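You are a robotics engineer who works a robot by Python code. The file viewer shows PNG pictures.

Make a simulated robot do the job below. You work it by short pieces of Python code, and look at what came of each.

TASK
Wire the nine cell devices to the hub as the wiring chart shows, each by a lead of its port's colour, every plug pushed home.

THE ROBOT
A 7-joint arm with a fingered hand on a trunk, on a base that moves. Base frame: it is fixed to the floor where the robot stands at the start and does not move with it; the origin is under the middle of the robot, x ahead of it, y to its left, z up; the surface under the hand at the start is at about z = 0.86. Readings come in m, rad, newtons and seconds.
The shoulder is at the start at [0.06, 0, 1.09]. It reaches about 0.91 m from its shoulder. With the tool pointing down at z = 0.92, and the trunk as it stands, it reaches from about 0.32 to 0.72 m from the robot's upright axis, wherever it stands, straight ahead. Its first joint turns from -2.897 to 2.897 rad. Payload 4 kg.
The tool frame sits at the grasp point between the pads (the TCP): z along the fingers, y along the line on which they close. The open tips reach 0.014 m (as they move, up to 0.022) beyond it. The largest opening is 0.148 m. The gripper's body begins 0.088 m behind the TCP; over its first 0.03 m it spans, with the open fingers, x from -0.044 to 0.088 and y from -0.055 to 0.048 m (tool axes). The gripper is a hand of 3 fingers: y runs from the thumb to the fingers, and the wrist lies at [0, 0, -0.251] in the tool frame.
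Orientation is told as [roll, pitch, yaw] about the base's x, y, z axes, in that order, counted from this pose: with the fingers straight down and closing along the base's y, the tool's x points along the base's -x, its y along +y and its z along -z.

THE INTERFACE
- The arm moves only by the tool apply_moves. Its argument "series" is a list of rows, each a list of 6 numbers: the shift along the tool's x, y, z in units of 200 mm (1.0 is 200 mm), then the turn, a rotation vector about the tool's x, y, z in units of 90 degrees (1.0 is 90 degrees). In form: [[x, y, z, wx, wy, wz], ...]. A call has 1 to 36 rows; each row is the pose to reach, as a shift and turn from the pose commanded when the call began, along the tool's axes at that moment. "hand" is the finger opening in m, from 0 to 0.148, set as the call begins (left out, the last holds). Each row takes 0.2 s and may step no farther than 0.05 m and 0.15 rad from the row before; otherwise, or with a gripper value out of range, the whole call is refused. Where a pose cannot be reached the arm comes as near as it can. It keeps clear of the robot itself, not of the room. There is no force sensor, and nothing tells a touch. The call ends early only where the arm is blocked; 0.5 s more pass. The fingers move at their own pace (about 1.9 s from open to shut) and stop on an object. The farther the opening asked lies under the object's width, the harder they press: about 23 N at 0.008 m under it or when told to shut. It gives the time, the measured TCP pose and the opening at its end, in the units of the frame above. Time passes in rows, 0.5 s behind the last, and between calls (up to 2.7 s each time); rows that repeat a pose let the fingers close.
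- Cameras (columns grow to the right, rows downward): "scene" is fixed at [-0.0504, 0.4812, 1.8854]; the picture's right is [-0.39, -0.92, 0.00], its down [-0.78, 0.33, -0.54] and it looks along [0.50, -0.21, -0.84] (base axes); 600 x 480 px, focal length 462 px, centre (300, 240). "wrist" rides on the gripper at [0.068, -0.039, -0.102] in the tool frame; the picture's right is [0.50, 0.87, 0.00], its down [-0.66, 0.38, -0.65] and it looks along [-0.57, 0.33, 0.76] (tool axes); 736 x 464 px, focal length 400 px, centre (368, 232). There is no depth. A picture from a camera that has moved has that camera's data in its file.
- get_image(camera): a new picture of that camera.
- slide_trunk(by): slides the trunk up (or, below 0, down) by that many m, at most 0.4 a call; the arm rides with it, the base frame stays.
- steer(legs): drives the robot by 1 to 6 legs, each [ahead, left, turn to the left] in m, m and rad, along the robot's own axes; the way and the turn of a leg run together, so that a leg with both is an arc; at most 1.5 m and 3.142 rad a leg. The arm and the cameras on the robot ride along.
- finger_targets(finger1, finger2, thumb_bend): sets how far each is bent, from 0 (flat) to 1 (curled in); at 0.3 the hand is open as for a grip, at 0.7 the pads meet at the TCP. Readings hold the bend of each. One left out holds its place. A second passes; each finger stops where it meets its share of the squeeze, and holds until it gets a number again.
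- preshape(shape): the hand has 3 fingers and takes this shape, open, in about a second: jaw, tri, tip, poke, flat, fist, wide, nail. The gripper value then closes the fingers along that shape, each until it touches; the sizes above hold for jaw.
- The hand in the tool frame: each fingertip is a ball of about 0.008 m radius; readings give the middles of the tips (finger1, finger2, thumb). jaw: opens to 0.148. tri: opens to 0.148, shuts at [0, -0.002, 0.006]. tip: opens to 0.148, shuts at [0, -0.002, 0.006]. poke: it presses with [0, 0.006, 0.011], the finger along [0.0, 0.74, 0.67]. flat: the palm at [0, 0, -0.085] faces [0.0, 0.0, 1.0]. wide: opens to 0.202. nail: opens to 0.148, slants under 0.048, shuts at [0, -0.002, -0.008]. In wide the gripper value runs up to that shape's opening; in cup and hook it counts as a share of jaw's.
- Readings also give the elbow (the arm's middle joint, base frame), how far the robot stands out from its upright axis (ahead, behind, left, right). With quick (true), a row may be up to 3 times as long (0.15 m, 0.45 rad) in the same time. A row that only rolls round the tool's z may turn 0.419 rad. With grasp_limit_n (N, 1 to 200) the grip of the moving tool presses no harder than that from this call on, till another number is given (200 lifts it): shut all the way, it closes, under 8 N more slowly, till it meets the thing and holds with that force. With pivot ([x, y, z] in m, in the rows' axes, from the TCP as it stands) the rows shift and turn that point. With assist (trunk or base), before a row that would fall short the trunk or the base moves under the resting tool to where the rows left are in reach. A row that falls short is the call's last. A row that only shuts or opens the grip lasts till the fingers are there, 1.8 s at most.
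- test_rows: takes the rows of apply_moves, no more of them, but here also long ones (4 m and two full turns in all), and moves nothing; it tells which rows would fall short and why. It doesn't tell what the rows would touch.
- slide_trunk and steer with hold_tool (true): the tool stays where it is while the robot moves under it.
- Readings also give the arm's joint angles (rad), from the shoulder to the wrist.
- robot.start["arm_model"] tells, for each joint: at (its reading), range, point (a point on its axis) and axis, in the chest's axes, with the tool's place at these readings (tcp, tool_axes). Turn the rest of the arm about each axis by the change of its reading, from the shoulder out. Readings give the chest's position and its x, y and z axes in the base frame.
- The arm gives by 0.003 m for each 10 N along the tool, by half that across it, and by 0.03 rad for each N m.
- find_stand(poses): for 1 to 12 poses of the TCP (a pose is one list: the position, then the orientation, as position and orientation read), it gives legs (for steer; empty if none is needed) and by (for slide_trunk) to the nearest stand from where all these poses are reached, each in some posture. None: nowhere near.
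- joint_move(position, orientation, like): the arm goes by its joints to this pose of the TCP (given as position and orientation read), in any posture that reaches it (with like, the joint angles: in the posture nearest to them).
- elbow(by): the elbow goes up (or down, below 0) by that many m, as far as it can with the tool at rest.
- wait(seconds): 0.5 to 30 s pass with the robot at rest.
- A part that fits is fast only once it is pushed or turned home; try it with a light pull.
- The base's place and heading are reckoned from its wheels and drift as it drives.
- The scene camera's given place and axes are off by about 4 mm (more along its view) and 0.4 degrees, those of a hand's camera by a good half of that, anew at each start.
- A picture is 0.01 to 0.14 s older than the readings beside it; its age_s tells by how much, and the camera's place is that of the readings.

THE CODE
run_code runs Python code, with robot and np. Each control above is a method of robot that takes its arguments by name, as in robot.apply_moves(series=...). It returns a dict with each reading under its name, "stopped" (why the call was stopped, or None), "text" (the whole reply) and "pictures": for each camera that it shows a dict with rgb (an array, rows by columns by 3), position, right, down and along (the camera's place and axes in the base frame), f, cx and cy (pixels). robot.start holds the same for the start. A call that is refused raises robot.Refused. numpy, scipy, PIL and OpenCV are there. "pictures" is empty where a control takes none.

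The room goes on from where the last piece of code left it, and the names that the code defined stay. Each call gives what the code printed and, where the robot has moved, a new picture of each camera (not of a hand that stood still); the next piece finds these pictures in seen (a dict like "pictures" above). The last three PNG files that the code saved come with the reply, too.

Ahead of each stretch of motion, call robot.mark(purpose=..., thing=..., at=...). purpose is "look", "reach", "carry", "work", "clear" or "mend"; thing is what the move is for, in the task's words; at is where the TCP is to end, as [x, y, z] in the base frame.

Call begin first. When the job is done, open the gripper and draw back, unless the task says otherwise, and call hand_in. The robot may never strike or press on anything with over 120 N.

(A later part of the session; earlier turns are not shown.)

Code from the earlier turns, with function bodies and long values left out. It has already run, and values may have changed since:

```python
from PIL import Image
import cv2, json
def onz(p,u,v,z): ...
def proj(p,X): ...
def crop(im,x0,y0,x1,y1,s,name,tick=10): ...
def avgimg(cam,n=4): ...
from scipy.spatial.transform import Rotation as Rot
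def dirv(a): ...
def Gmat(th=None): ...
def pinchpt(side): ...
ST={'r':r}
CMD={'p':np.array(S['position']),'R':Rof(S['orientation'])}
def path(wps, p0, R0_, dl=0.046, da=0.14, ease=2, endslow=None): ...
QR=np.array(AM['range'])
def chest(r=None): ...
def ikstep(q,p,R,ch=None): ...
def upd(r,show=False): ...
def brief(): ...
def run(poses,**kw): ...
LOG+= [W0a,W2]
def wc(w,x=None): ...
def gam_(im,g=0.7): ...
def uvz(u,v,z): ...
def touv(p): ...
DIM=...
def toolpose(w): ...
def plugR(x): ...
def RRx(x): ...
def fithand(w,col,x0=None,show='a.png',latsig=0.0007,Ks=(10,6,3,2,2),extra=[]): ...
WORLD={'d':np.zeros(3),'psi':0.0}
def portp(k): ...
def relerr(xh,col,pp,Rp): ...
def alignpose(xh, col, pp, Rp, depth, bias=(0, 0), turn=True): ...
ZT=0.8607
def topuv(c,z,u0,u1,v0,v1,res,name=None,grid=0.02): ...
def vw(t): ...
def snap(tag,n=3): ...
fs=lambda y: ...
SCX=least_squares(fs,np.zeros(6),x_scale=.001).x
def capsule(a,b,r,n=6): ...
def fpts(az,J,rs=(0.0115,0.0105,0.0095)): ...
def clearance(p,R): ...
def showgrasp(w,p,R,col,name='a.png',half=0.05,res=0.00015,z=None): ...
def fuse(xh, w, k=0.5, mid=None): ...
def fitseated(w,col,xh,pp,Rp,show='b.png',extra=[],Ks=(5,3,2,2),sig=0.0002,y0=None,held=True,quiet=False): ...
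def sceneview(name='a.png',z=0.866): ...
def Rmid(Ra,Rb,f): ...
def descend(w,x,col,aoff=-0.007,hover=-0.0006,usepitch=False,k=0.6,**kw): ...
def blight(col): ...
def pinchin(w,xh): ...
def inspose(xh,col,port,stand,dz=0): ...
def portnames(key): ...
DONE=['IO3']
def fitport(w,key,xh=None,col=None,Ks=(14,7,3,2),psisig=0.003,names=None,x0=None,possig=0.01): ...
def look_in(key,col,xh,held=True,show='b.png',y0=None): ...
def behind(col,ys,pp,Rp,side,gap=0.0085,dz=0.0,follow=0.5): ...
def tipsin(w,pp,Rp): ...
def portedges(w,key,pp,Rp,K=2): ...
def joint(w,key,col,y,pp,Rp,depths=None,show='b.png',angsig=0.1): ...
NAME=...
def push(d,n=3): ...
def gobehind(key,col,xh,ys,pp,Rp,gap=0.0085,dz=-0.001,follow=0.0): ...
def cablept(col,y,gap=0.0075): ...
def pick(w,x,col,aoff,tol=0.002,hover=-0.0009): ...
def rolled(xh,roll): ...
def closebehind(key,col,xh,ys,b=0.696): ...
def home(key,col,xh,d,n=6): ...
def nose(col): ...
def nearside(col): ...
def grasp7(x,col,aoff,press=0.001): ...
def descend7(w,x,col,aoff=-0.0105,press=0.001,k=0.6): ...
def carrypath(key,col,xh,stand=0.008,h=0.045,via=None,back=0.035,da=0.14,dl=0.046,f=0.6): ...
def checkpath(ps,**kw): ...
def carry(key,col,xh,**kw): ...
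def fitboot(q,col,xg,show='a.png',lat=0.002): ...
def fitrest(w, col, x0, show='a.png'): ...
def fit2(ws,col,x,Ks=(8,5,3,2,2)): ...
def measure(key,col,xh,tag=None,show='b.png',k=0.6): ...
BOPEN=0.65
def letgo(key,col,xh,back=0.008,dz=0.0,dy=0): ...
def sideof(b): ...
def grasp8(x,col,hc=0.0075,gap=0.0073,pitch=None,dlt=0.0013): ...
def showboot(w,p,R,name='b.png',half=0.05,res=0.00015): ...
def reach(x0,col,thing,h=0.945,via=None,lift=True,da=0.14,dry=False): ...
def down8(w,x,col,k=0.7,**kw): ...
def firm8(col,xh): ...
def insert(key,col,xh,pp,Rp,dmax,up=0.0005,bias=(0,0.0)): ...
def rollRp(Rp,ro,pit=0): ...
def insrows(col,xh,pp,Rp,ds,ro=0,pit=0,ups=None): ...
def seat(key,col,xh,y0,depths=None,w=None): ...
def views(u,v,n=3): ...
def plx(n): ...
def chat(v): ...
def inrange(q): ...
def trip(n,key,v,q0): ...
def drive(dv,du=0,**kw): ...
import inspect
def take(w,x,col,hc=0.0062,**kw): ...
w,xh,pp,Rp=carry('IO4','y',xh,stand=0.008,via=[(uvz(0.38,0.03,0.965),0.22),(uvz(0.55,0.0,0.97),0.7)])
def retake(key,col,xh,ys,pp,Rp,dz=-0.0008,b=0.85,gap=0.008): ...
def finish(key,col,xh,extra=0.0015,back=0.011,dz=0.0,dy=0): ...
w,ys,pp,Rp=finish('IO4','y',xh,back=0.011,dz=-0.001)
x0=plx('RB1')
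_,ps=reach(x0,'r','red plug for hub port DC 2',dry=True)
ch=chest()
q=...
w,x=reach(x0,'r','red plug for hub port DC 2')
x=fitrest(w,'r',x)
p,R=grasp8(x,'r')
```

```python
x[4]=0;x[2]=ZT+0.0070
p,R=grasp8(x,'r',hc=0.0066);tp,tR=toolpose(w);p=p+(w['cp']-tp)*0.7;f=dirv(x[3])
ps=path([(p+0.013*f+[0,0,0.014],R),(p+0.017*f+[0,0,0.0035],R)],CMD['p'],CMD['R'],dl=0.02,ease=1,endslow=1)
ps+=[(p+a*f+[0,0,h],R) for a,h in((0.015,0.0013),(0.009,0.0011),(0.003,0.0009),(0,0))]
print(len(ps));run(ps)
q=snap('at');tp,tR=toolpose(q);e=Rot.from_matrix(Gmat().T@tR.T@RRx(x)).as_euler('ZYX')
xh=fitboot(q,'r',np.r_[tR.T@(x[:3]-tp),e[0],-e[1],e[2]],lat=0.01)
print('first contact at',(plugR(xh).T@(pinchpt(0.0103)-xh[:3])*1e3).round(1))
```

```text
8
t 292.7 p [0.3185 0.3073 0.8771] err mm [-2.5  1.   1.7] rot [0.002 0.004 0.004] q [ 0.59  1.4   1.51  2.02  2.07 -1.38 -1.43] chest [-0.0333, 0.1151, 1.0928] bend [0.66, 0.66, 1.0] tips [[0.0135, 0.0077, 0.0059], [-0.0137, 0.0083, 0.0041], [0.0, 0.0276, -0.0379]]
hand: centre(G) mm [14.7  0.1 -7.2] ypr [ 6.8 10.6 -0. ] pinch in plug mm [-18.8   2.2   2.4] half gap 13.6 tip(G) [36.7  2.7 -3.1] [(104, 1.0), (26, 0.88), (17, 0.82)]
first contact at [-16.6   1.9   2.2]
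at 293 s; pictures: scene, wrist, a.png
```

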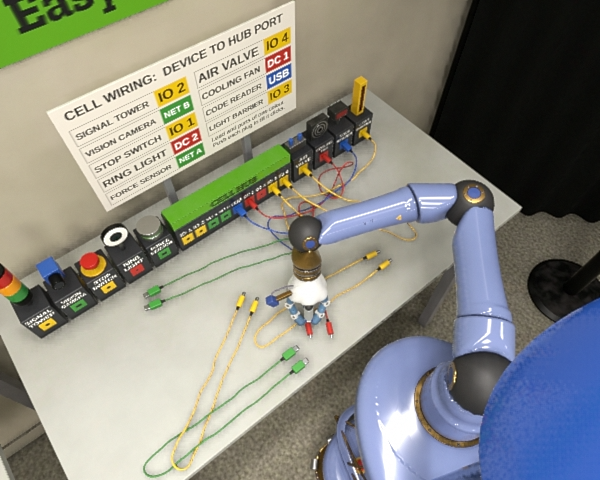

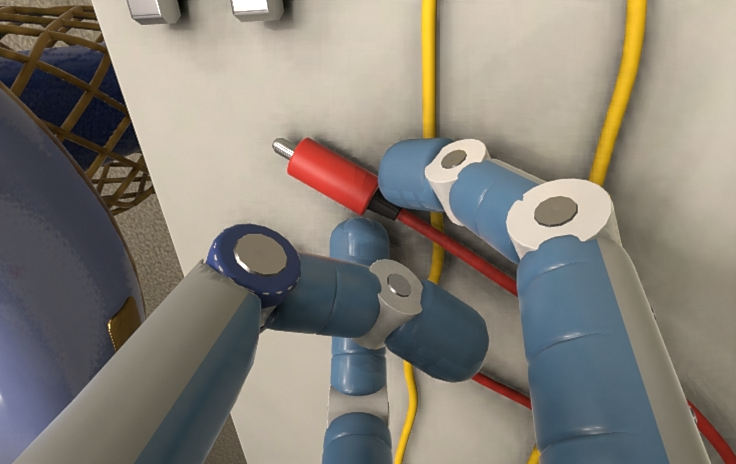

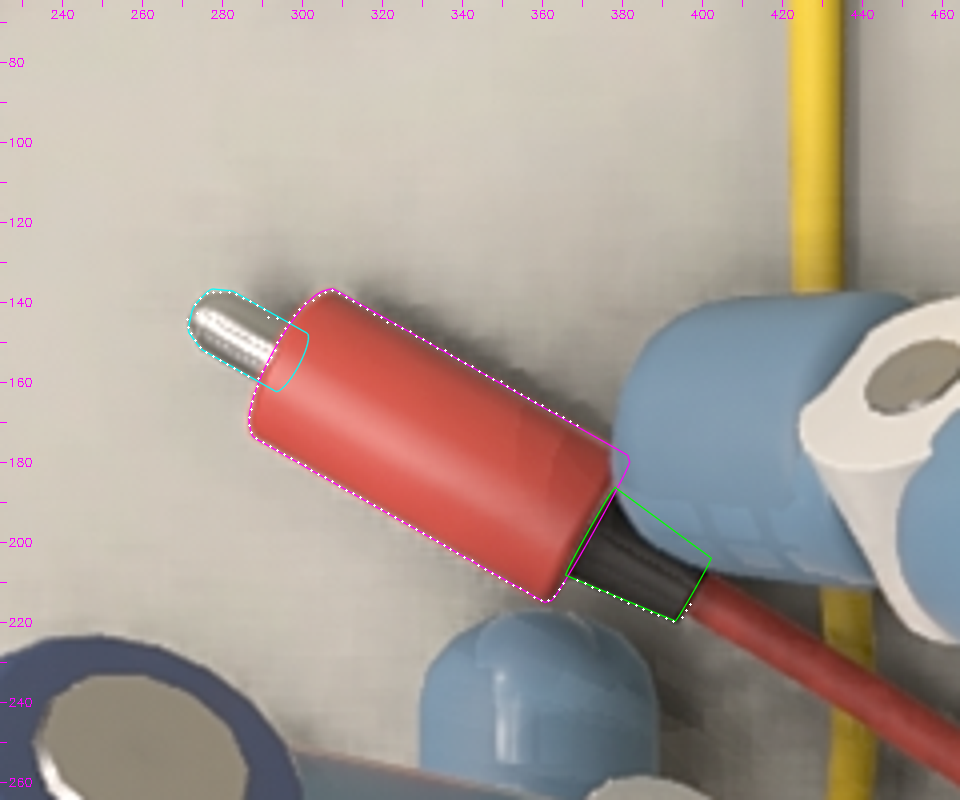

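```python
def worldplug(q,xh):
    tp,tR=toolpose(q);Rw_=tR@plugR(xh);e=Rot.from_matrix(Rw_).as_euler('ZYX');return np.r_[tp+tR@xh[:3],e[0],-e[1],e[2]]
xn=worldplug(q,xh);print(xn,x);xn[4:]=0;xn[2]=ZT+0.007
p,R=grasp8(xn,'r',hc=0.0064);tp,tR=toolpose(w);p=p+(w['cp']-tp)*0.7;print((p-CMD['p'])*1e3)
run([((p+CMD['p'])/2+[0,0,0.0016],Rmid(CMD['R'],R,0.6)),(p+[0,0,0.0016],R),(p,R)])
q=snap('at');tp,tR=toolpose(q);e=Rot.from_matrix(Gmat().T@tR.T@RRx(xn)).as_euler('ZYX')
xh=fitboot(q,'r',np.r_[tR.T@(xn[:3]-tp),e[0],-e[1],e[2]],lat=0.01)
print('first contact at',(plugR(xh).T@(pinchpt(0.0103)-xh[:3])*1e3).round(1))
```

```text
[0.3061 0.3126 0.8684 2.9094 0.032  0.016 ] [ 0.3045  0.3115  0.8677  2.7903  0.     -0.    ]
[ 2.1547  3.1064 -0.2   ]
t 293.8 p [0.3238 0.3087 0.8782] err mm [ 0.6 -0.7  3. ] rot [-0.002 -0.002 -0.004] q [ 0.55  1.4   1.51  1.99  2.07 -1.43 -1.53] chest [-0.0332, 0.1148, 1.0928] bend [0.65, 0.64, 1.0] tips [[0.0133, 0.0098, 0.0063], [-0.0151, 0.0083, 0.0063], [0.0, 0.0278, -0.0396]]
hand: centre(G) mm [17.8  1.5 -7.4] ypr [ 1.2  9.3 -0. ] pinch in plug mm [-22.6  -0.1   1.1] half gap 14.2 tip(G) [40.1  2.  -3.8] [(114, 1.0), (26, 0.85), (25, 0.56)]
first contact at [-19.8  -1.1   2.5]
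at 294 s; pictures: scene, wrist, a.png
```

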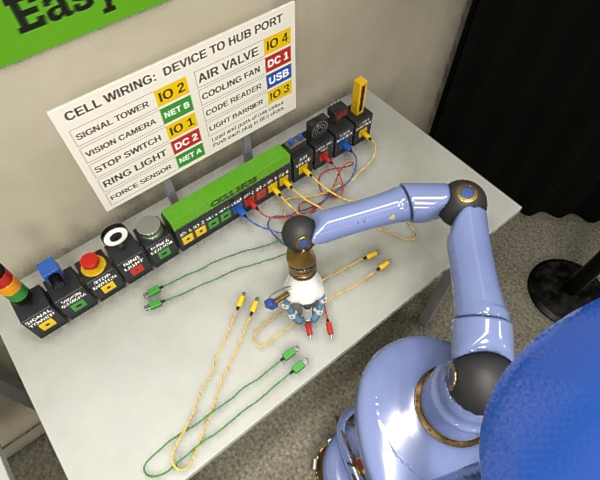

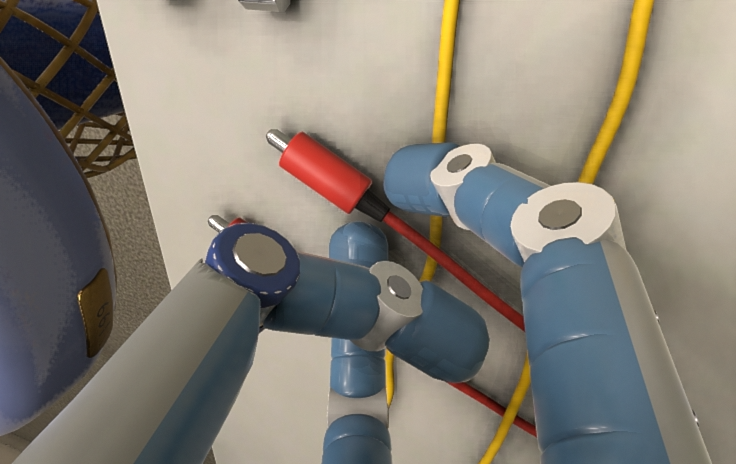

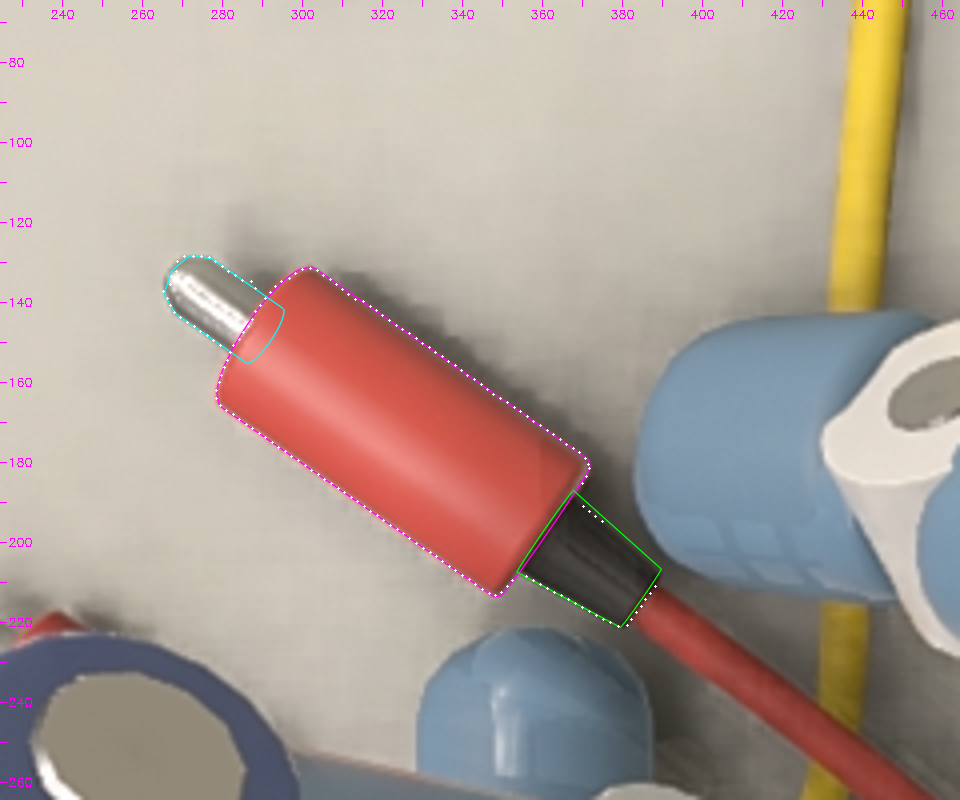

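```python
def pinch(col,xh):
    upd(robot.finger_targets(finger1=0.85,finger2=0.85));T=np.array(ST['r']['fingertips'])
    if T[:2,1].mean()>0.0018: print('weak',T[:2].tolist());return firm8(col,xh)
    brief();q=snap('firm');T=np.array(q['r']['fingertips']);mid=(T[0]+T[1])/2
    x=xh.copy();x[:3]=mid+plugR(xh)@np.array([DIM[col]['L']/2+0.0075,0,-0.004])
    return q,fitboot(q,col,x)
q,xh=pinch('r',xh)
```

```text
t 295.1 p [0.3224 0.3079 0.8746] err mm [-0.8 -1.5 -0.6] rot [ 0.     0.    -0.002] q [ 0.55  1.41  1.51  1.99  2.06 -1.42 -1.53] chest [-0.0325, 0.1167, 1.0918] bend [0.71, 0.72, 1.0] tips [[0.0094, 0.0015, 0.0019], [-0.0064, 0.0017, 0.0014], [0.0001, 0.0272, -0.0411]]
hand: centre(G) mm [20.2 -1.6 -1.9] ypr [ 3.2  9.8 -0. ] pinch in plug mm [-20.5   1.2   3.2] half gap 7.9 tip(G) [42.5 -0.3  2. ] [(110, 0.95), (27, 0.93), 0]
at 295 s; pictures: scene, wrist, a.png
```

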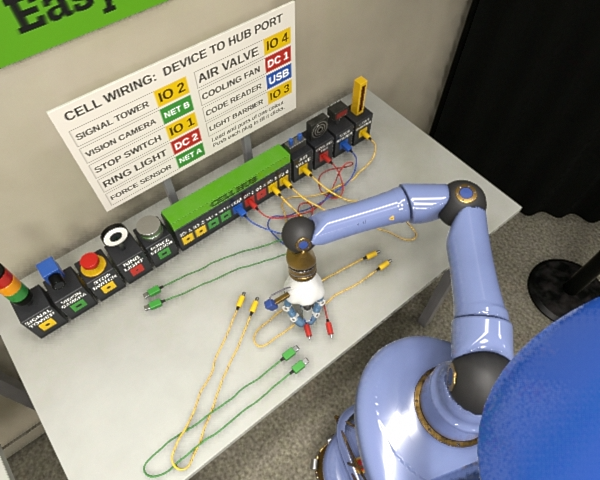

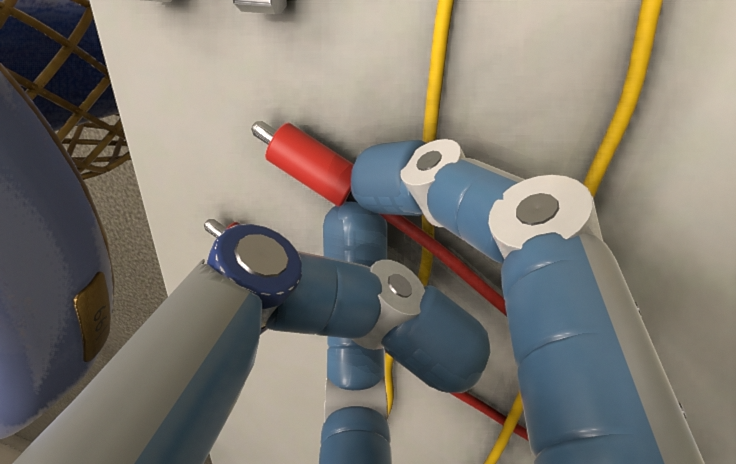

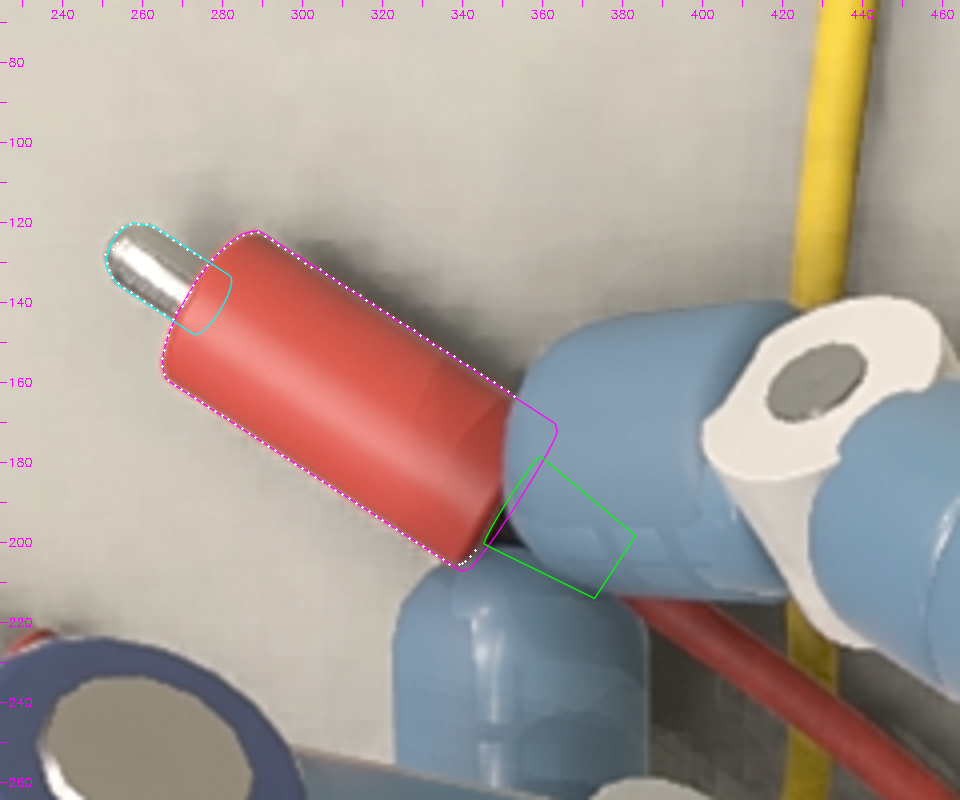

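```python
w,xh,pp,Rp=carry('DC2','r',xh,stand=0.008,back=0.03,via=[(uvz(0.43,0.235,0.935),0.25),(uvz(0.53,0.205,0.95),0.6),(uvz(0.615,0.125,0.945),0.85)])
```

```text
rows 23 min clearance 30.6 every row is in reach
t 300.0 p [0.6452 0.2678 0.9047] err mm [ 0.  -0.3  0.1] rot [ 0.     0.001 -0.002] q [ 0.32  1.05  1.    1.4   1.99 -0.91  0.71] chest [-0.0313, 0.1159, 1.0891] bend [0.71, 0.72, 1.0] tips [[0.009, -0.0001, 0.0019], [-0.0047, 0.0029, 0.0011], [0.0001, 0.0272, -0.0411]]
hand: centre(G) mm [22.1  0.7 -4.7] ypr [ 6.7 11.5 -0. ] pinch in plug mm [-21.7  -0.2   7.2] half gap 6.9 tip(G) [44.1  3.2 -0.2] [(99, 1.0), (26, 0.92), 0]
port DC2 shift uvz mm [0.5 0.4 0.4] rot [-0.      0.0003 -0.0004] {'DC2': (98, 1.0)}
tip from socket (in, left, up) mm [-7.84  1.91 -2.76] ypr [3.4 1.7 0.6]
at 300 s; pictures: scene, wrist, b.png
```

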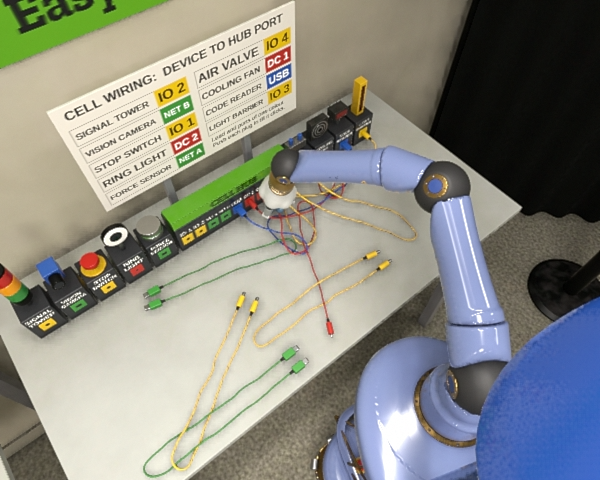

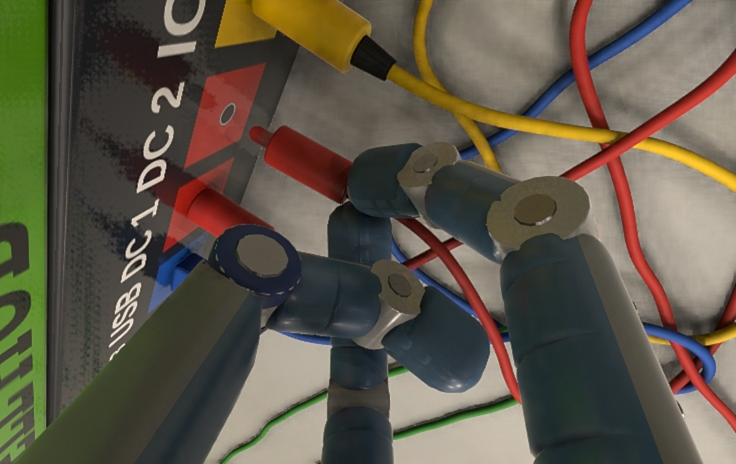

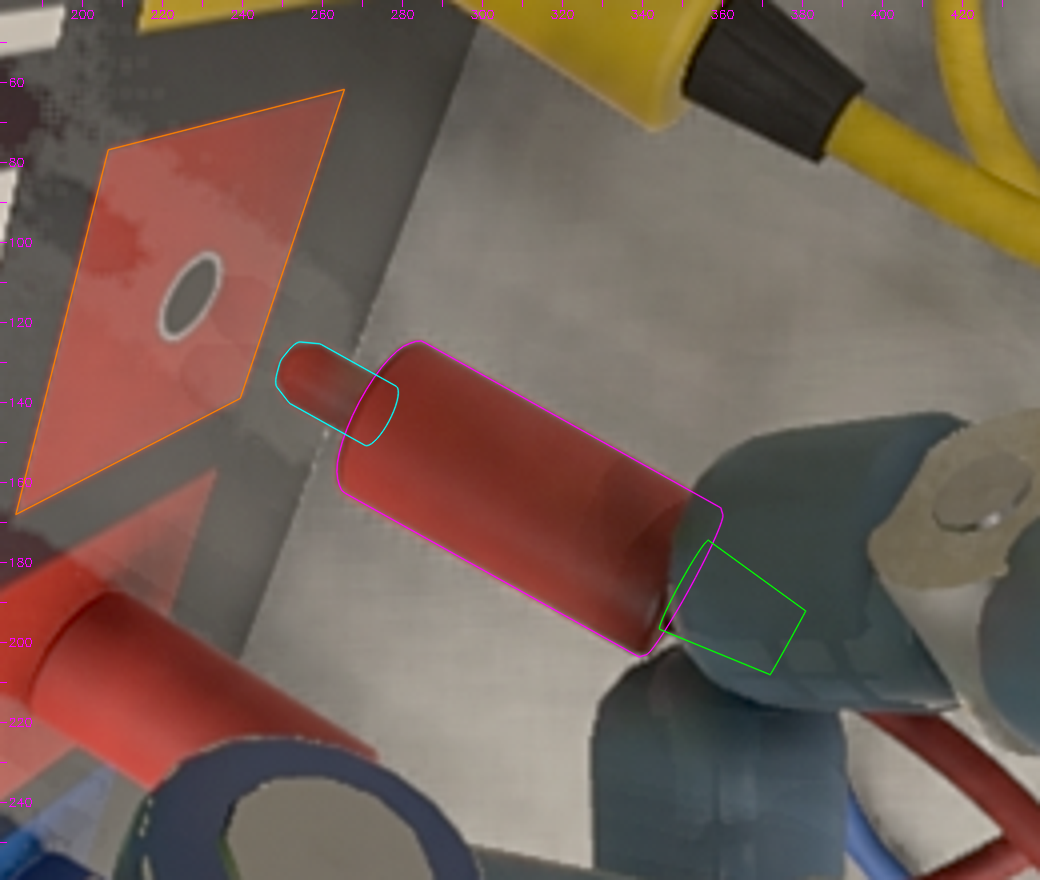

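```python
keep=(w,xh.copy(),pp,Rp);dsave=np.array(WORLD['d'])
WORLD['d']=np.array([0,0.0012,0.0009])
prev=None
for q_ in LOG:
    if q_['tag'] in('CF','CFin','DC1','DC1in') and q_['r']['t']>213 and q_['r']['bend'][0]>0.68:
        key=q_['tag'].replace('in','')
        print('==',q_['tag'],q_['r']['t'],'cmd uvz',(touv(q_['cp'])*1e3).round(1),'act',(touv(q_['tp'])*1e3).round(1))
        try:
            if q_['tag'].endswith('in'): _=seat(key,'r',xh,[(0.003,0.0),(0.006,0.05),(0.0088,0)],w=q_)
            else: _=fithand(q_,'r',xh,latsig=0.003,show=None)
        except Exception as e: print(e)
WORLD['d']=dsave;w,xh,pp,Rp=keep
```

```text
== CF 214.1 cmd uvz [ 693.4 -132.8  907.6] act [ 693.3 -132.2  907.4]
hand: centre(G) mm [22.2 -1.3 -3.9] ypr [-1.7  9.6 -0. ] pinch in plug mm [-21.3   0.3   6.6] half gap 7.5 tip(G) [44.5 -1.9 -0.1] [(108, 0.98), (27, 1.0), 0]
== CFin 215.8 cmd uvz [ 711.1 -132.7  908. ] act [ 708.4 -131.8  906.8]
port CF shift uvz mm [ 0.   0.7 -0.2] rot [-0.  0.  0.] {'CF': (53, 1.0)}
seated: depth mm 3.5 of 8.8 off [-0. -0.] ypr [1.3 1.6 0. ] pinch in plug [-21.    0.8   5.9] [(100, 1.0), (20, 0.7), 0]
joint: depth 3.59 off [-0.01 -0.  ] ypr [0.8 2.4 0. ] port shift [-0.1 -0.2  0.4] cost 9.4 [100, 20, 0] {'CF': 76}
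tips [[-40.1, -7.5, 4.2], [-40.3, 7.6, 4.6]]
== CFin 216.7 cmd uvz [ 719.6 -132.6  910.5] act [ 715.4 -131.6  909.3]
port CF shift uvz mm [-0.3  0.1 -0.5] rot [-0. -0. -0.] {'CF': (76, 0.96)}
seated: depth mm 9.4 of 8.8 off [0. 0.] ypr [ 1.5 -1.7  0. ] pinch in plug [-21.4   1.7   5.1] [(86, 0.99), 0, 0]
joint: depth 9.33 off [0.01 0.01] ypr [ 1.2 -1.   0. ] port shift [-0.  -0.1  0.1] cost 6.0 [85, 0, 0] {'CF': 108}
tips [[-34.3, -6.0, 5.9], [-34.6, 7.7, 6.1]]
== DC1 232.9 cmd uvz [690.9 124.2 904.4] act [693.1 125.  904.7]
hand: centre(G) mm [25.3  1.  -0.4] ypr [ 3.  19.6 -0. ] pinch in plug mm [-23.3   0.    7.6] half gap 5.8 tip(G) [46.5  2.1  7.2] [(118, 1.0), (30, 1.0), 0]
== DC1in 234.8 cmd uvz [707.1 123.1 907.6] act [705.  124.  905.7]
port DC1 shift uvz mm [-0.6 -0.3 -0. ] rot [-0.     -0.      0.0001] {'DC2': (64, 1.0)}
seated: depth mm 3.4 of 8.8 off [-0.1 -0.1] ypr [-1.4  5.1  0. ] pinch in plug [-22.4  -0.8   7.6] [(112, 1.0), (23, 0.78), 0]
joint: depth 3.42 off [-0.12 -0.1 ] ypr [-1.7  4.9  0. ] port shift [-0.  -0.1 -0. ] cost 20.5 [111, 23, 0] {'DC2': 95, 'DC1': 131}
tips [[-42.3, -6.1, 2.9], [-41.9, 6.5, 4.6]]
== DC1in 235.9 cmd uvz [716.1 122.4 911.4] act [713.3 123.8 911.5]
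port DC1 shift uvz mm [-2.6 -0.   0.6] rot [-0.      0.      0.0002] {'DC2': (62, 1.0)}
seated: depth mm 6.8 of 8.8 off [-0.1 -0. ] ypr [ 0.7 -0.5  0. ] pinch in plug [-19.1  -0.1   7. ] [(78, 1.0), (10, 0.8), 0]
joint: depth 8.91 off [-0.09 -0.07] ypr [ 0.5 -1.2  0. ] port shift [ 0.  -0.  -0.3] cost 17.0 [83, 0, 0] {'DC2': 94, 'DC1': 110}
tips [[-35.1, -7.1, 6.9], [-34.8, 5.9, 8.1]]
== DC1in 235.9 cmd uvz [716.1 122.4 911.4] act [713.3 123.8 911.5]
port DC1 shift uvz mm [-2.6 -0.1  0.7] rot [-0.      0.      0.0003] {'DC2': (62, 1.0)}
seated: depth mm 9.1 of 8.8 off [-0.1 -0.1] ypr [ 0.6 -0.4  0. ] pinch in plug [-21.4  -0.1   7. ] [(87, 0.97), 0, 0]
joint: depth 9.01 off [-0.1  -0.08] ypr [ 0.3 -1.   0. ] port shift [ 0.   0.  -0.3] cost 18.5 [87, 0, 0] {'DC2': 92, 'DC1': 110}
tips [[-35.1, -7.1, 6.9], [-34.8, 5.9, 8.0]]
at 300 s; pictures: b.png
```

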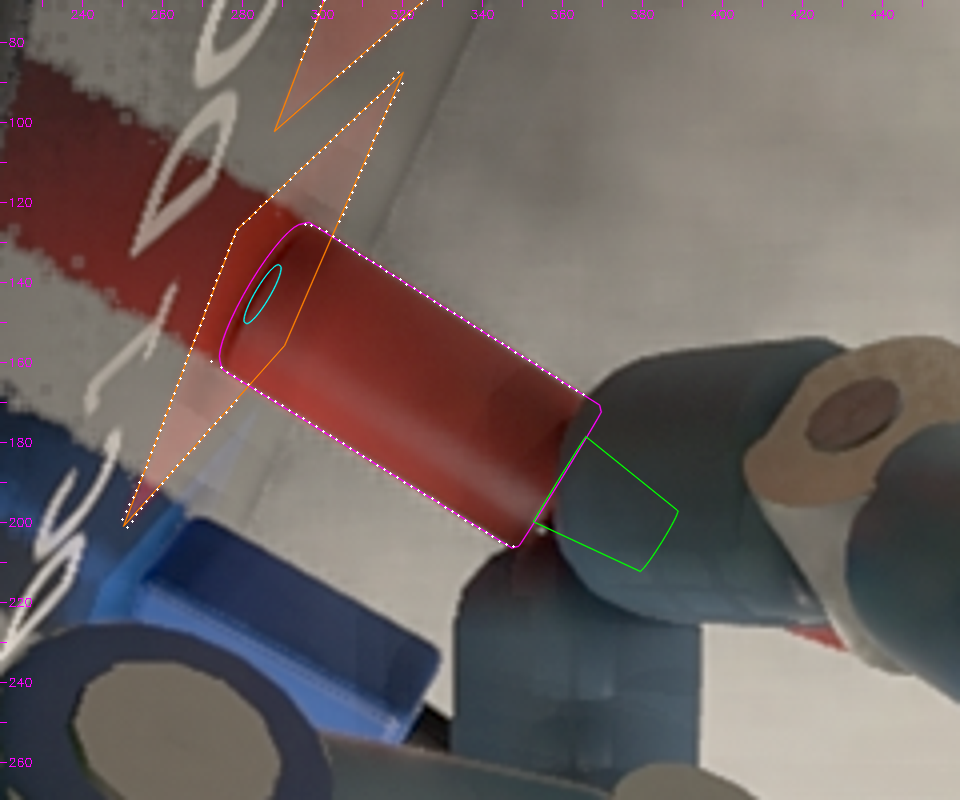

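```python
insert('DC2','r',xh,pp,Rp,0.0095,up=0.0)
w,ys,pp,Rp=seat('DC2','r',xh,[(0.003,0.0),(0.006,0.05),(0.0088,0)]);print('cable',(cablept('r',ys)*1e3).round(1))
```

```text
clearance {'f1': 31.6, 'f2': 28.0, 'th': 11.7, 'cam': 29.2, 'palm': 21.5}
rows 6 min clearance 11.7 every row is in reach
t 301.6 p [0.6597 0.2715 0.9084] err mm [-2.3 -1.9 -0.2] rot [-0.001  0.006 -0.005] q [ 0.24  1.08  0.98  1.26  2.01 -1.    0.71] chest [-0.0339, 0.115, 1.0904] bend [0.71, 0.72, 1.0] tips [[0.0093, 0.0029, 0.0021], [-0.0053, 0.0055, 0.002], [-0.0003, 0.0276, -0.0382]]
port DC2 shift uvz mm [1.3 0.1 0.8] rot [-0.      0.0001 -0.0003] {'DC2': (58, 0.98)}
seated: depth mm 3.5 of 8.8 off [-0. -0.] ypr [-1.   0.9 -0. ] pinch in plug [-20.9   0.6   6.7] [(96, 1.0), (19, 0.53), 0]
joint: depth 3.59 off [-0.01 -0.01] ypr [-1.3  1.2 -0. ] port shift [-0.1 -0.1  0.2] cost 11.1 [96, 19, 0] {'DC2': 89}
tips [[-39.6, -5.9, 6.5], [-40.4, 8.8, 5.3]]
cable [-40.3   0.9  -0.9]
at 302 s; pictures: scene, wrist, b.png
```

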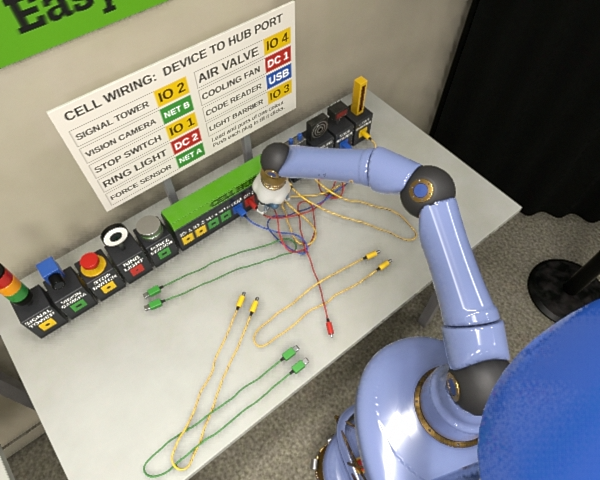

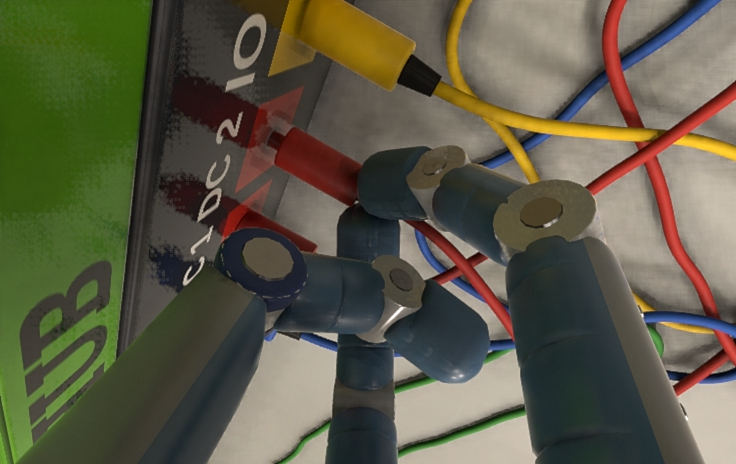

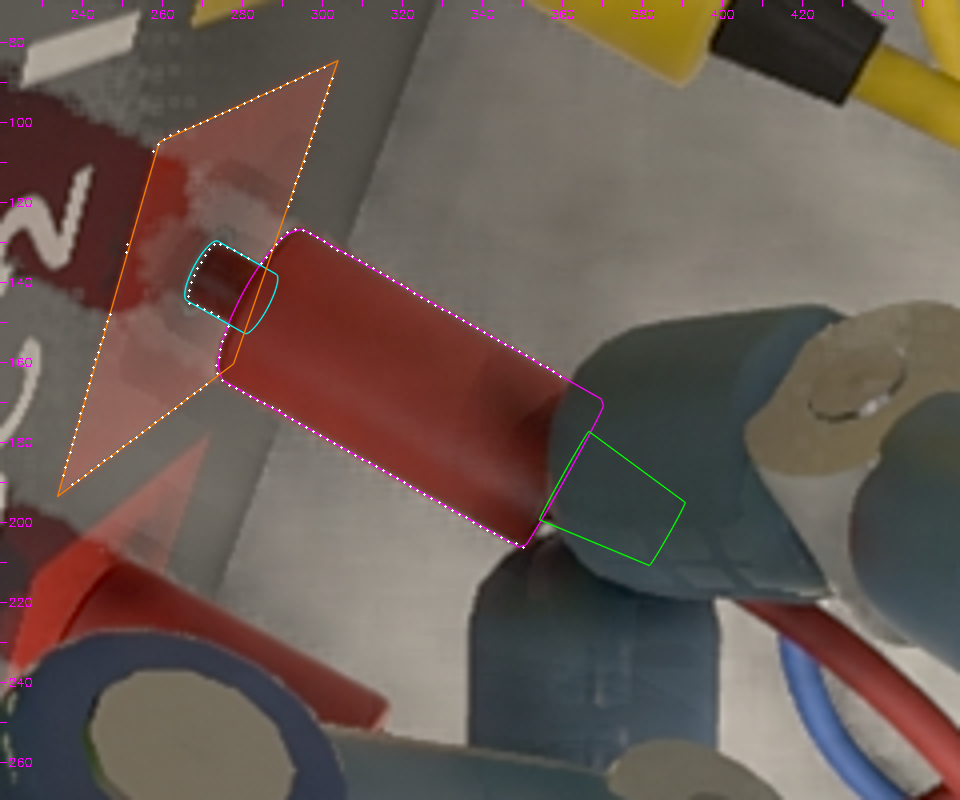

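```python
w,ys,pp,Rp=home('DC2','r',xh,[0.0088,-0.0006,0.001],5)
w,ys,pp,Rp=seat('DC2','r',xh,[(0.0088,0)],w=w)
```

```text
t 302.9 p [0.6672 0.2755 0.9097] err mm [-3.4  0.3  0.1] rot [-0.001  0.006 -0.004] q [ 0.22  1.1   0.98  1.2   2.02 -1.02  0.68] chest [-0.0341, 0.115, 1.0904] bend [0.7, 0.71, 1.0] tips [[0.0091, 0.0048, 0.0034], [-0.0037, 0.0097, 0.0016], [-0.0003, 0.0276, -0.0382]]
port DC2 shift uvz mm [ 0.9 -0.1  0.2] rot [-0.      0.0001 -0.0002] {'DC2': (76, 0.96)}
seated: depth mm 9.6 of 8.8 off [-0.1 -0. ] ypr [ 1.4  0.4 -0. ] pinch in plug [-22.    0.7   6. ] [(83, 0.98), 0, 0]
joint: depth 9.76 off [-0.08 -0.04] ypr [ 1.   0.5 -0. ] port shift [ 0.  -0.1 -0.1] cost 10.4 [81, 0, 0] {'DC2': 109}
tips [[-33.2, -6.8, 5.9], [-36.9, 6.5, 5.7]]
cable [-34.1  -0.7  -0.3]
port DC2 shift uvz mm [ 0.9 -0.1  0.2] rot [-0.      0.0001 -0.0002] {'DC2': (76, 0.96)}
seated: depth mm 9.6 of 8.8 off [-0.1 -0. ] ypr [ 1.4  0.4 -0. ] pinch in plug [-22.    0.7   6. ] [(83, 0.98), 0, 0]
joint: depth 9.76 off [-0.08 -0.04] ypr [ 1.   0.5 -0. ] port shift [ 0.  -0.1 -0.1] cost 10.4 [81, 0, 0] {'DC2': 109}
tips [[-33.2, -6.8, 5.9], [-36.9, 6.5, 5.7]]
at 303 s; pictures: scene, wrist, b.png
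```

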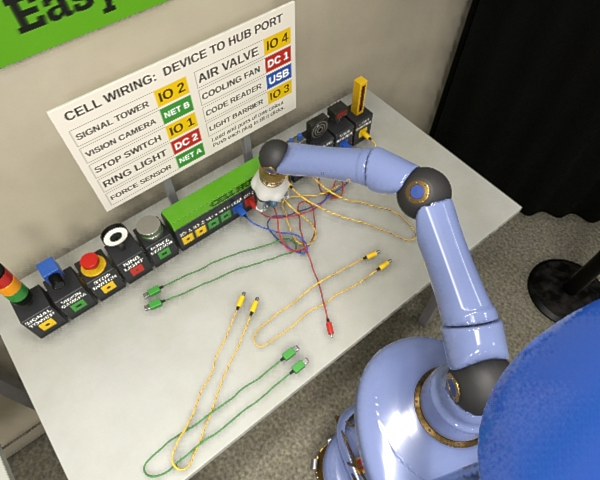

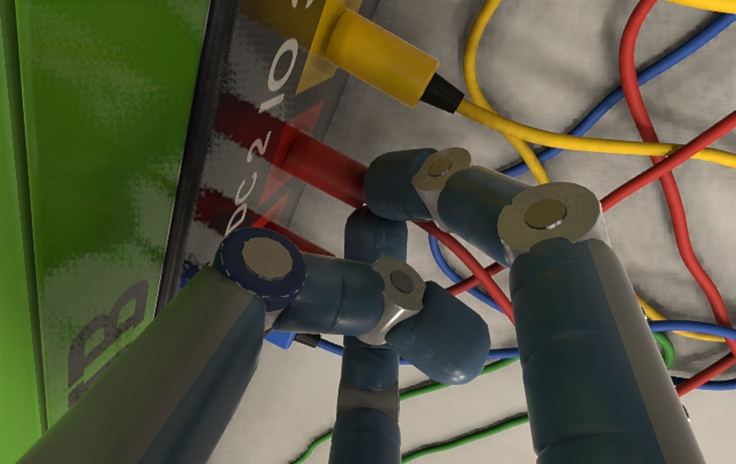

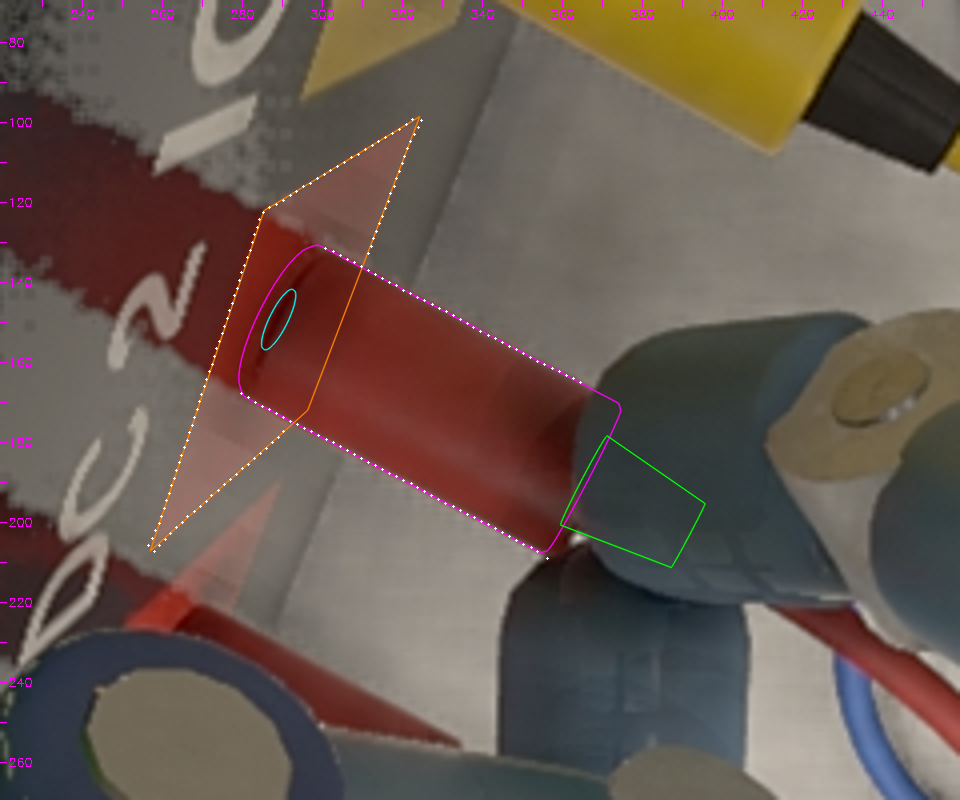

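```python
w,ys,pp,Rp=finish('DC2','r',xh,extra=0,back=0.008,dz=-0.001)
sc=sceneview('c.png')
```

```text
t 303.7 p [0.6617 0.2725 0.9078] err mm [-1.2 -0.6 -0.8] rot [-0.002 -0.    -0.006] q [ 0.24  1.09  0.98  1.25  2.01 -0.99  0.7 ] chest [-0.0326, 0.1157, 1.0897] bend [0.71, 0.72, 1.0] tips [[0.0086, -0.0001, 0.002], [-0.0048, 0.0035, 0.0006], [-0.0003, 0.0276, -0.0382]]
t 304.7 p [0.6613 0.2724 0.9077] err mm [-1.6 -0.7 -0.9] rot [-0.002 -0.    -0.006] q [ 0.24  1.09  0.98  1.25  2.01 -1.    0.7 ] chest [-0.0328, 0.1157, 1.0897] bend [0.65, 0.65, 1.0] tips [[0.0159, 0.0079, 0.0058], [-0.0149, 0.0095, 0.0063], [-0.0008, 0.0284, -0.0401]]
port DC2 shift uvz mm [ 0.1  0.3 -0.1] rot [-0.      0.0001 -0.0003] {'DC2': (57, 1.0)}
seated: depth mm 8.5 of 8.8 off [-0. -0.] ypr [ 0.5  0.5 -0. ] pinch in plug [-26.5   2.3   0.9] [(94, 0.97), 0, (28, 0.82)]
joint: depth 8.73 off [-0.05 -0.01] ypr [-0.1  1.4 -0. ] port shift [-0.1 -0.1  0.2] cost 11.6 [95, 0, 29] {'DC2': 83}
tips [[-41.6, -13.3, 1.2], [-39.4, 17.4, -0.5]]
at 305 s; pictures: scene, wrist, b.png, c.png
```

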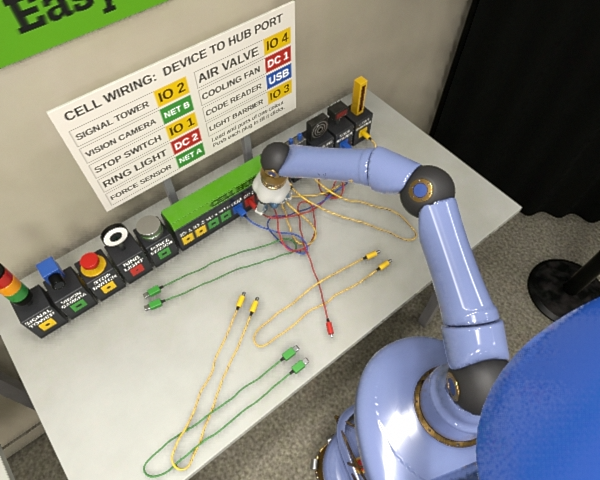

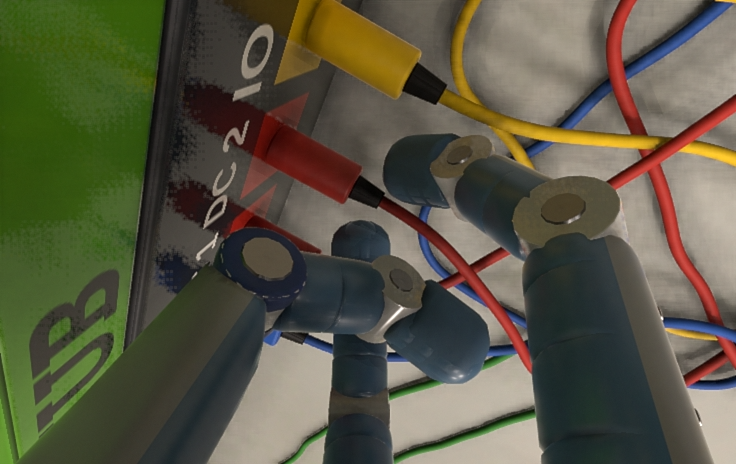

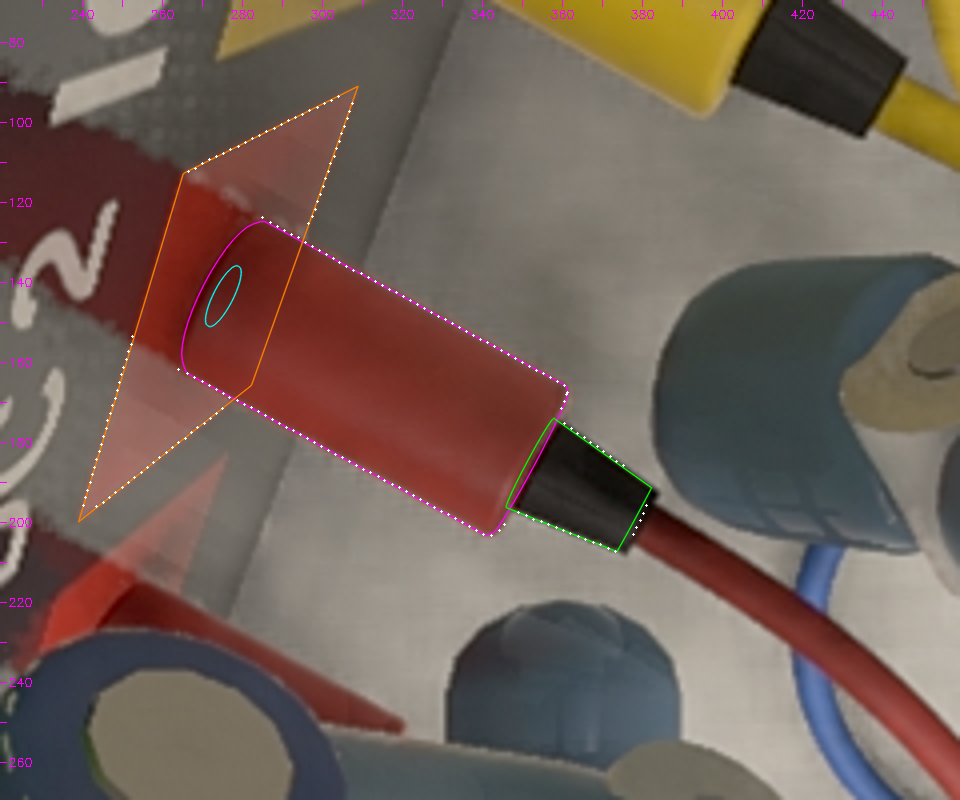

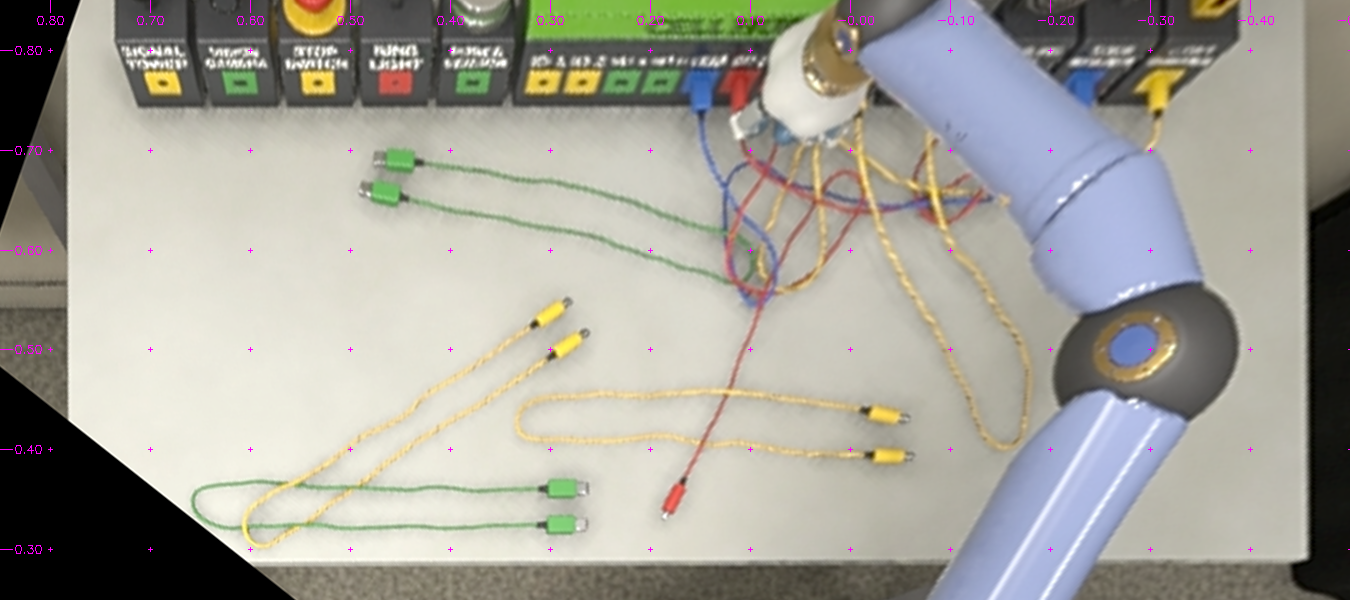

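```python
DONE.append('DC2')
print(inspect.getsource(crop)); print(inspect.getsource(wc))
s=avgimg('scene',4);sc=wc(s,SCX)
im=cv2.resize(gam_(s['rgb'],0.7)[195:345,0:200],None,fx=6,fy=6,interpolation=cv2.INTER_CUBIC).copy()
def sp_(P): return tuple(((proj(sc,np.array(P))-[0,195]+0.5)*6).round().astype(int))
for k in('FS','RL','SS','VC','ST'):
    v=touv(portp(k))[1]
    pts=[uvz(0.7441,v+a,z) for a,z in((-0.034,ZT),(0.034,ZT),(0.034,0.957),(-0.034,0.957))]
    for i in range(4): cv2.line(im,sp_(pts[i]),sp_(pts[(i+1)%4]),(255,0,255),1)
Image.fromarray(im).save('a.png')
# stored wrist views that see the left devices
for i,q_ in enumerate(LOG):
    c=wc(q_);P=uvz(0.77,0.42,0.97);d=(P-c['position'])@c['along']
    if d>0.05:
        px=proj(c,P)
        if 0<px[0]<736 and 0<px[1]<464: print(i,q_['tag'],q_['r']['t'],px.round(),round(d,2))
```

```text
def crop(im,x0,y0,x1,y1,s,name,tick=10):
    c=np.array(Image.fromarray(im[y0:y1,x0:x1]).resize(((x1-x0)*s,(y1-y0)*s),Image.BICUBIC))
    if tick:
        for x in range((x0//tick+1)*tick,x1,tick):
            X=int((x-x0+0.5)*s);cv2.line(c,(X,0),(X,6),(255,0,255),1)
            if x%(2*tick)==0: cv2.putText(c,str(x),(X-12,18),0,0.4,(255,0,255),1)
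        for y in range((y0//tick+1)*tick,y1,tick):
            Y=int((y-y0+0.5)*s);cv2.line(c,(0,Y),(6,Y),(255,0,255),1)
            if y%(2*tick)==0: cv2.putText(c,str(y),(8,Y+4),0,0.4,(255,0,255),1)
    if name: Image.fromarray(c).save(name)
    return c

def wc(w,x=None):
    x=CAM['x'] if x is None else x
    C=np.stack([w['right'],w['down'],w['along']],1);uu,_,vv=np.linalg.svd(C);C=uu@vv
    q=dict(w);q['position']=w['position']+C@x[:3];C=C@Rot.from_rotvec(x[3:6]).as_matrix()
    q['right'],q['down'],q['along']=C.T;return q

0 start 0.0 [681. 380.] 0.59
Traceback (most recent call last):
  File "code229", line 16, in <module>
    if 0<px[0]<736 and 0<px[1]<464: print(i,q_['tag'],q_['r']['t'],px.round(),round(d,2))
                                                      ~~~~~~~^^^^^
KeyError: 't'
at 305 s; pictures: a.png
```

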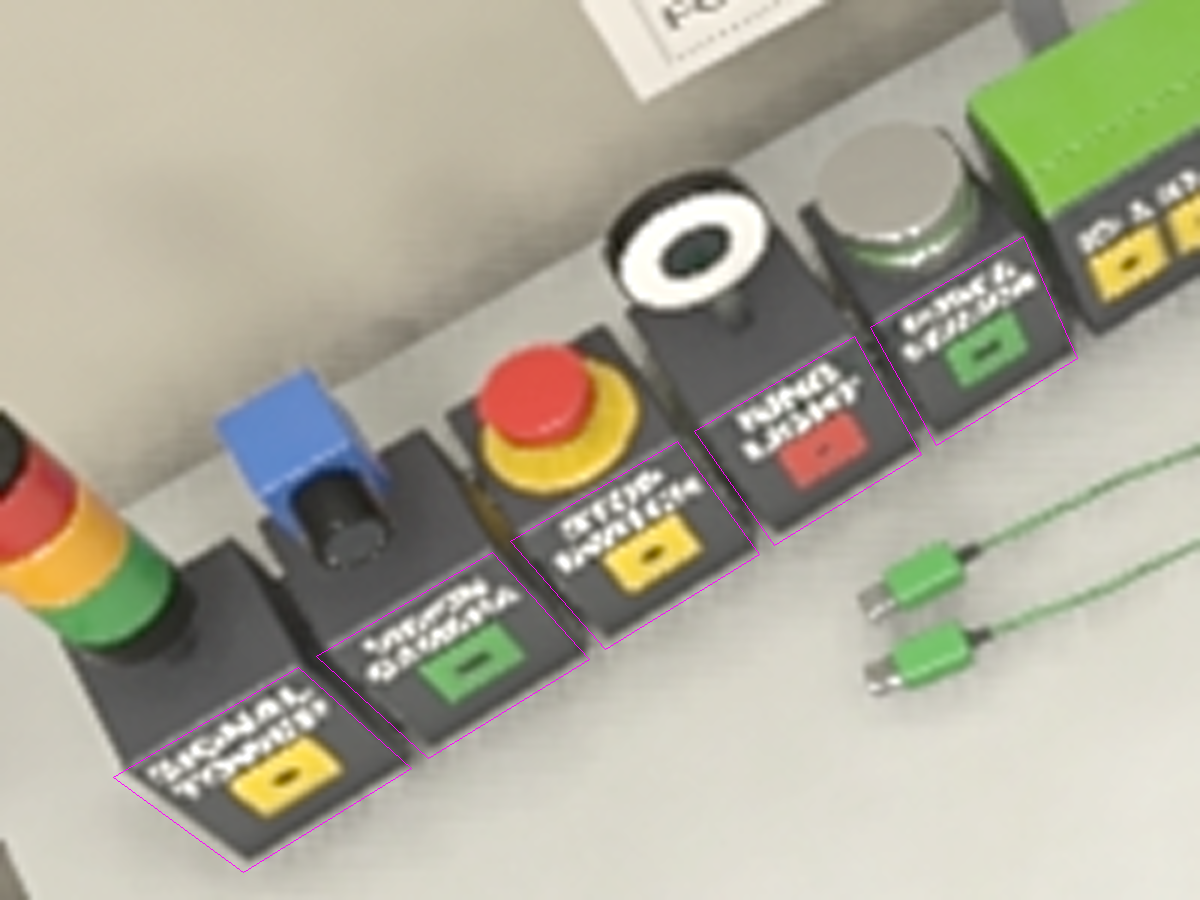

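```python
def px6(a,b): return (a/6-0.5,b/6-0.5+195)
for nm,pt in (('SS back L',(445,412)),('SS back R',(603,325)),('FS back L',(800,205)),('RL stalk foot',(735,318)),('SS disc front',(548,492)),('FS front foot',(915,272)),('ST foot front',(135,662))):
    print(nm,touv(onz(sc,*px6(*pt),0.957)).round(3))
def onu(c,a,b,u):
    p1=touv(onz(c,a,b,0.9));p2=touv(onz(c,a,b,1.0));return p1+(p2-p1)*(u-p1[0])/(p2[0]-p1[0])
for nm,pt,u in (('FS top ctr',(890,182),0.781),('RL ring ctr',(695,248),0.774),('SS button',(535,388),0.781),('VC top ctr',(280,430),0.785),('VC lens front',(355,540),0.75),('VC lens front',(355,540),0.745)):
    print(nm,onu(sc,*px6(*pt),u).round(3))
for i,q_ in enumerate(LOG):
    c=wc(q_);P=uvz(0.77,0.48,0.97);d=(P-c['position'])@c['along']
    if d>0.05:
        px=proj(c,P)
        if 0<px[0]<736 and 0<px[1]<464: print(i,q_['tag'],q_['r'].get('t'),px.round(),round(d,2),touv(c['position']).round(2))
```

```text
SS back L [0.811 0.563 0.957]
SS back R [0.81  0.498 0.957]
FS back L [0.813 0.411 0.957]
RL stalk foot [0.78  0.456 0.957]
SS disc front [0.754 0.547 0.957]
FS front foot [0.756 0.391 0.957]
ST foot front [0.783 0.694 0.957]
FS top ctr [0.781 0.38  0.981]
RL ring ctr [0.774 0.455 1.015]
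SS button [0.781 0.53  0.981]
VC top ctr [0.785 0.605 1.027]
VC lens front [0.75  0.606 0.997]
VC lens front [0.745 0.605 1.004]
0 start 0.0 [715. 385.] 0.6 [ 0.35 -0.17  1.27]
1 start2 None [715. 385.] 0.6 [ 0.35 -0.17  1.27]
at 305 s; pictures: none, as the robot has not moved
```

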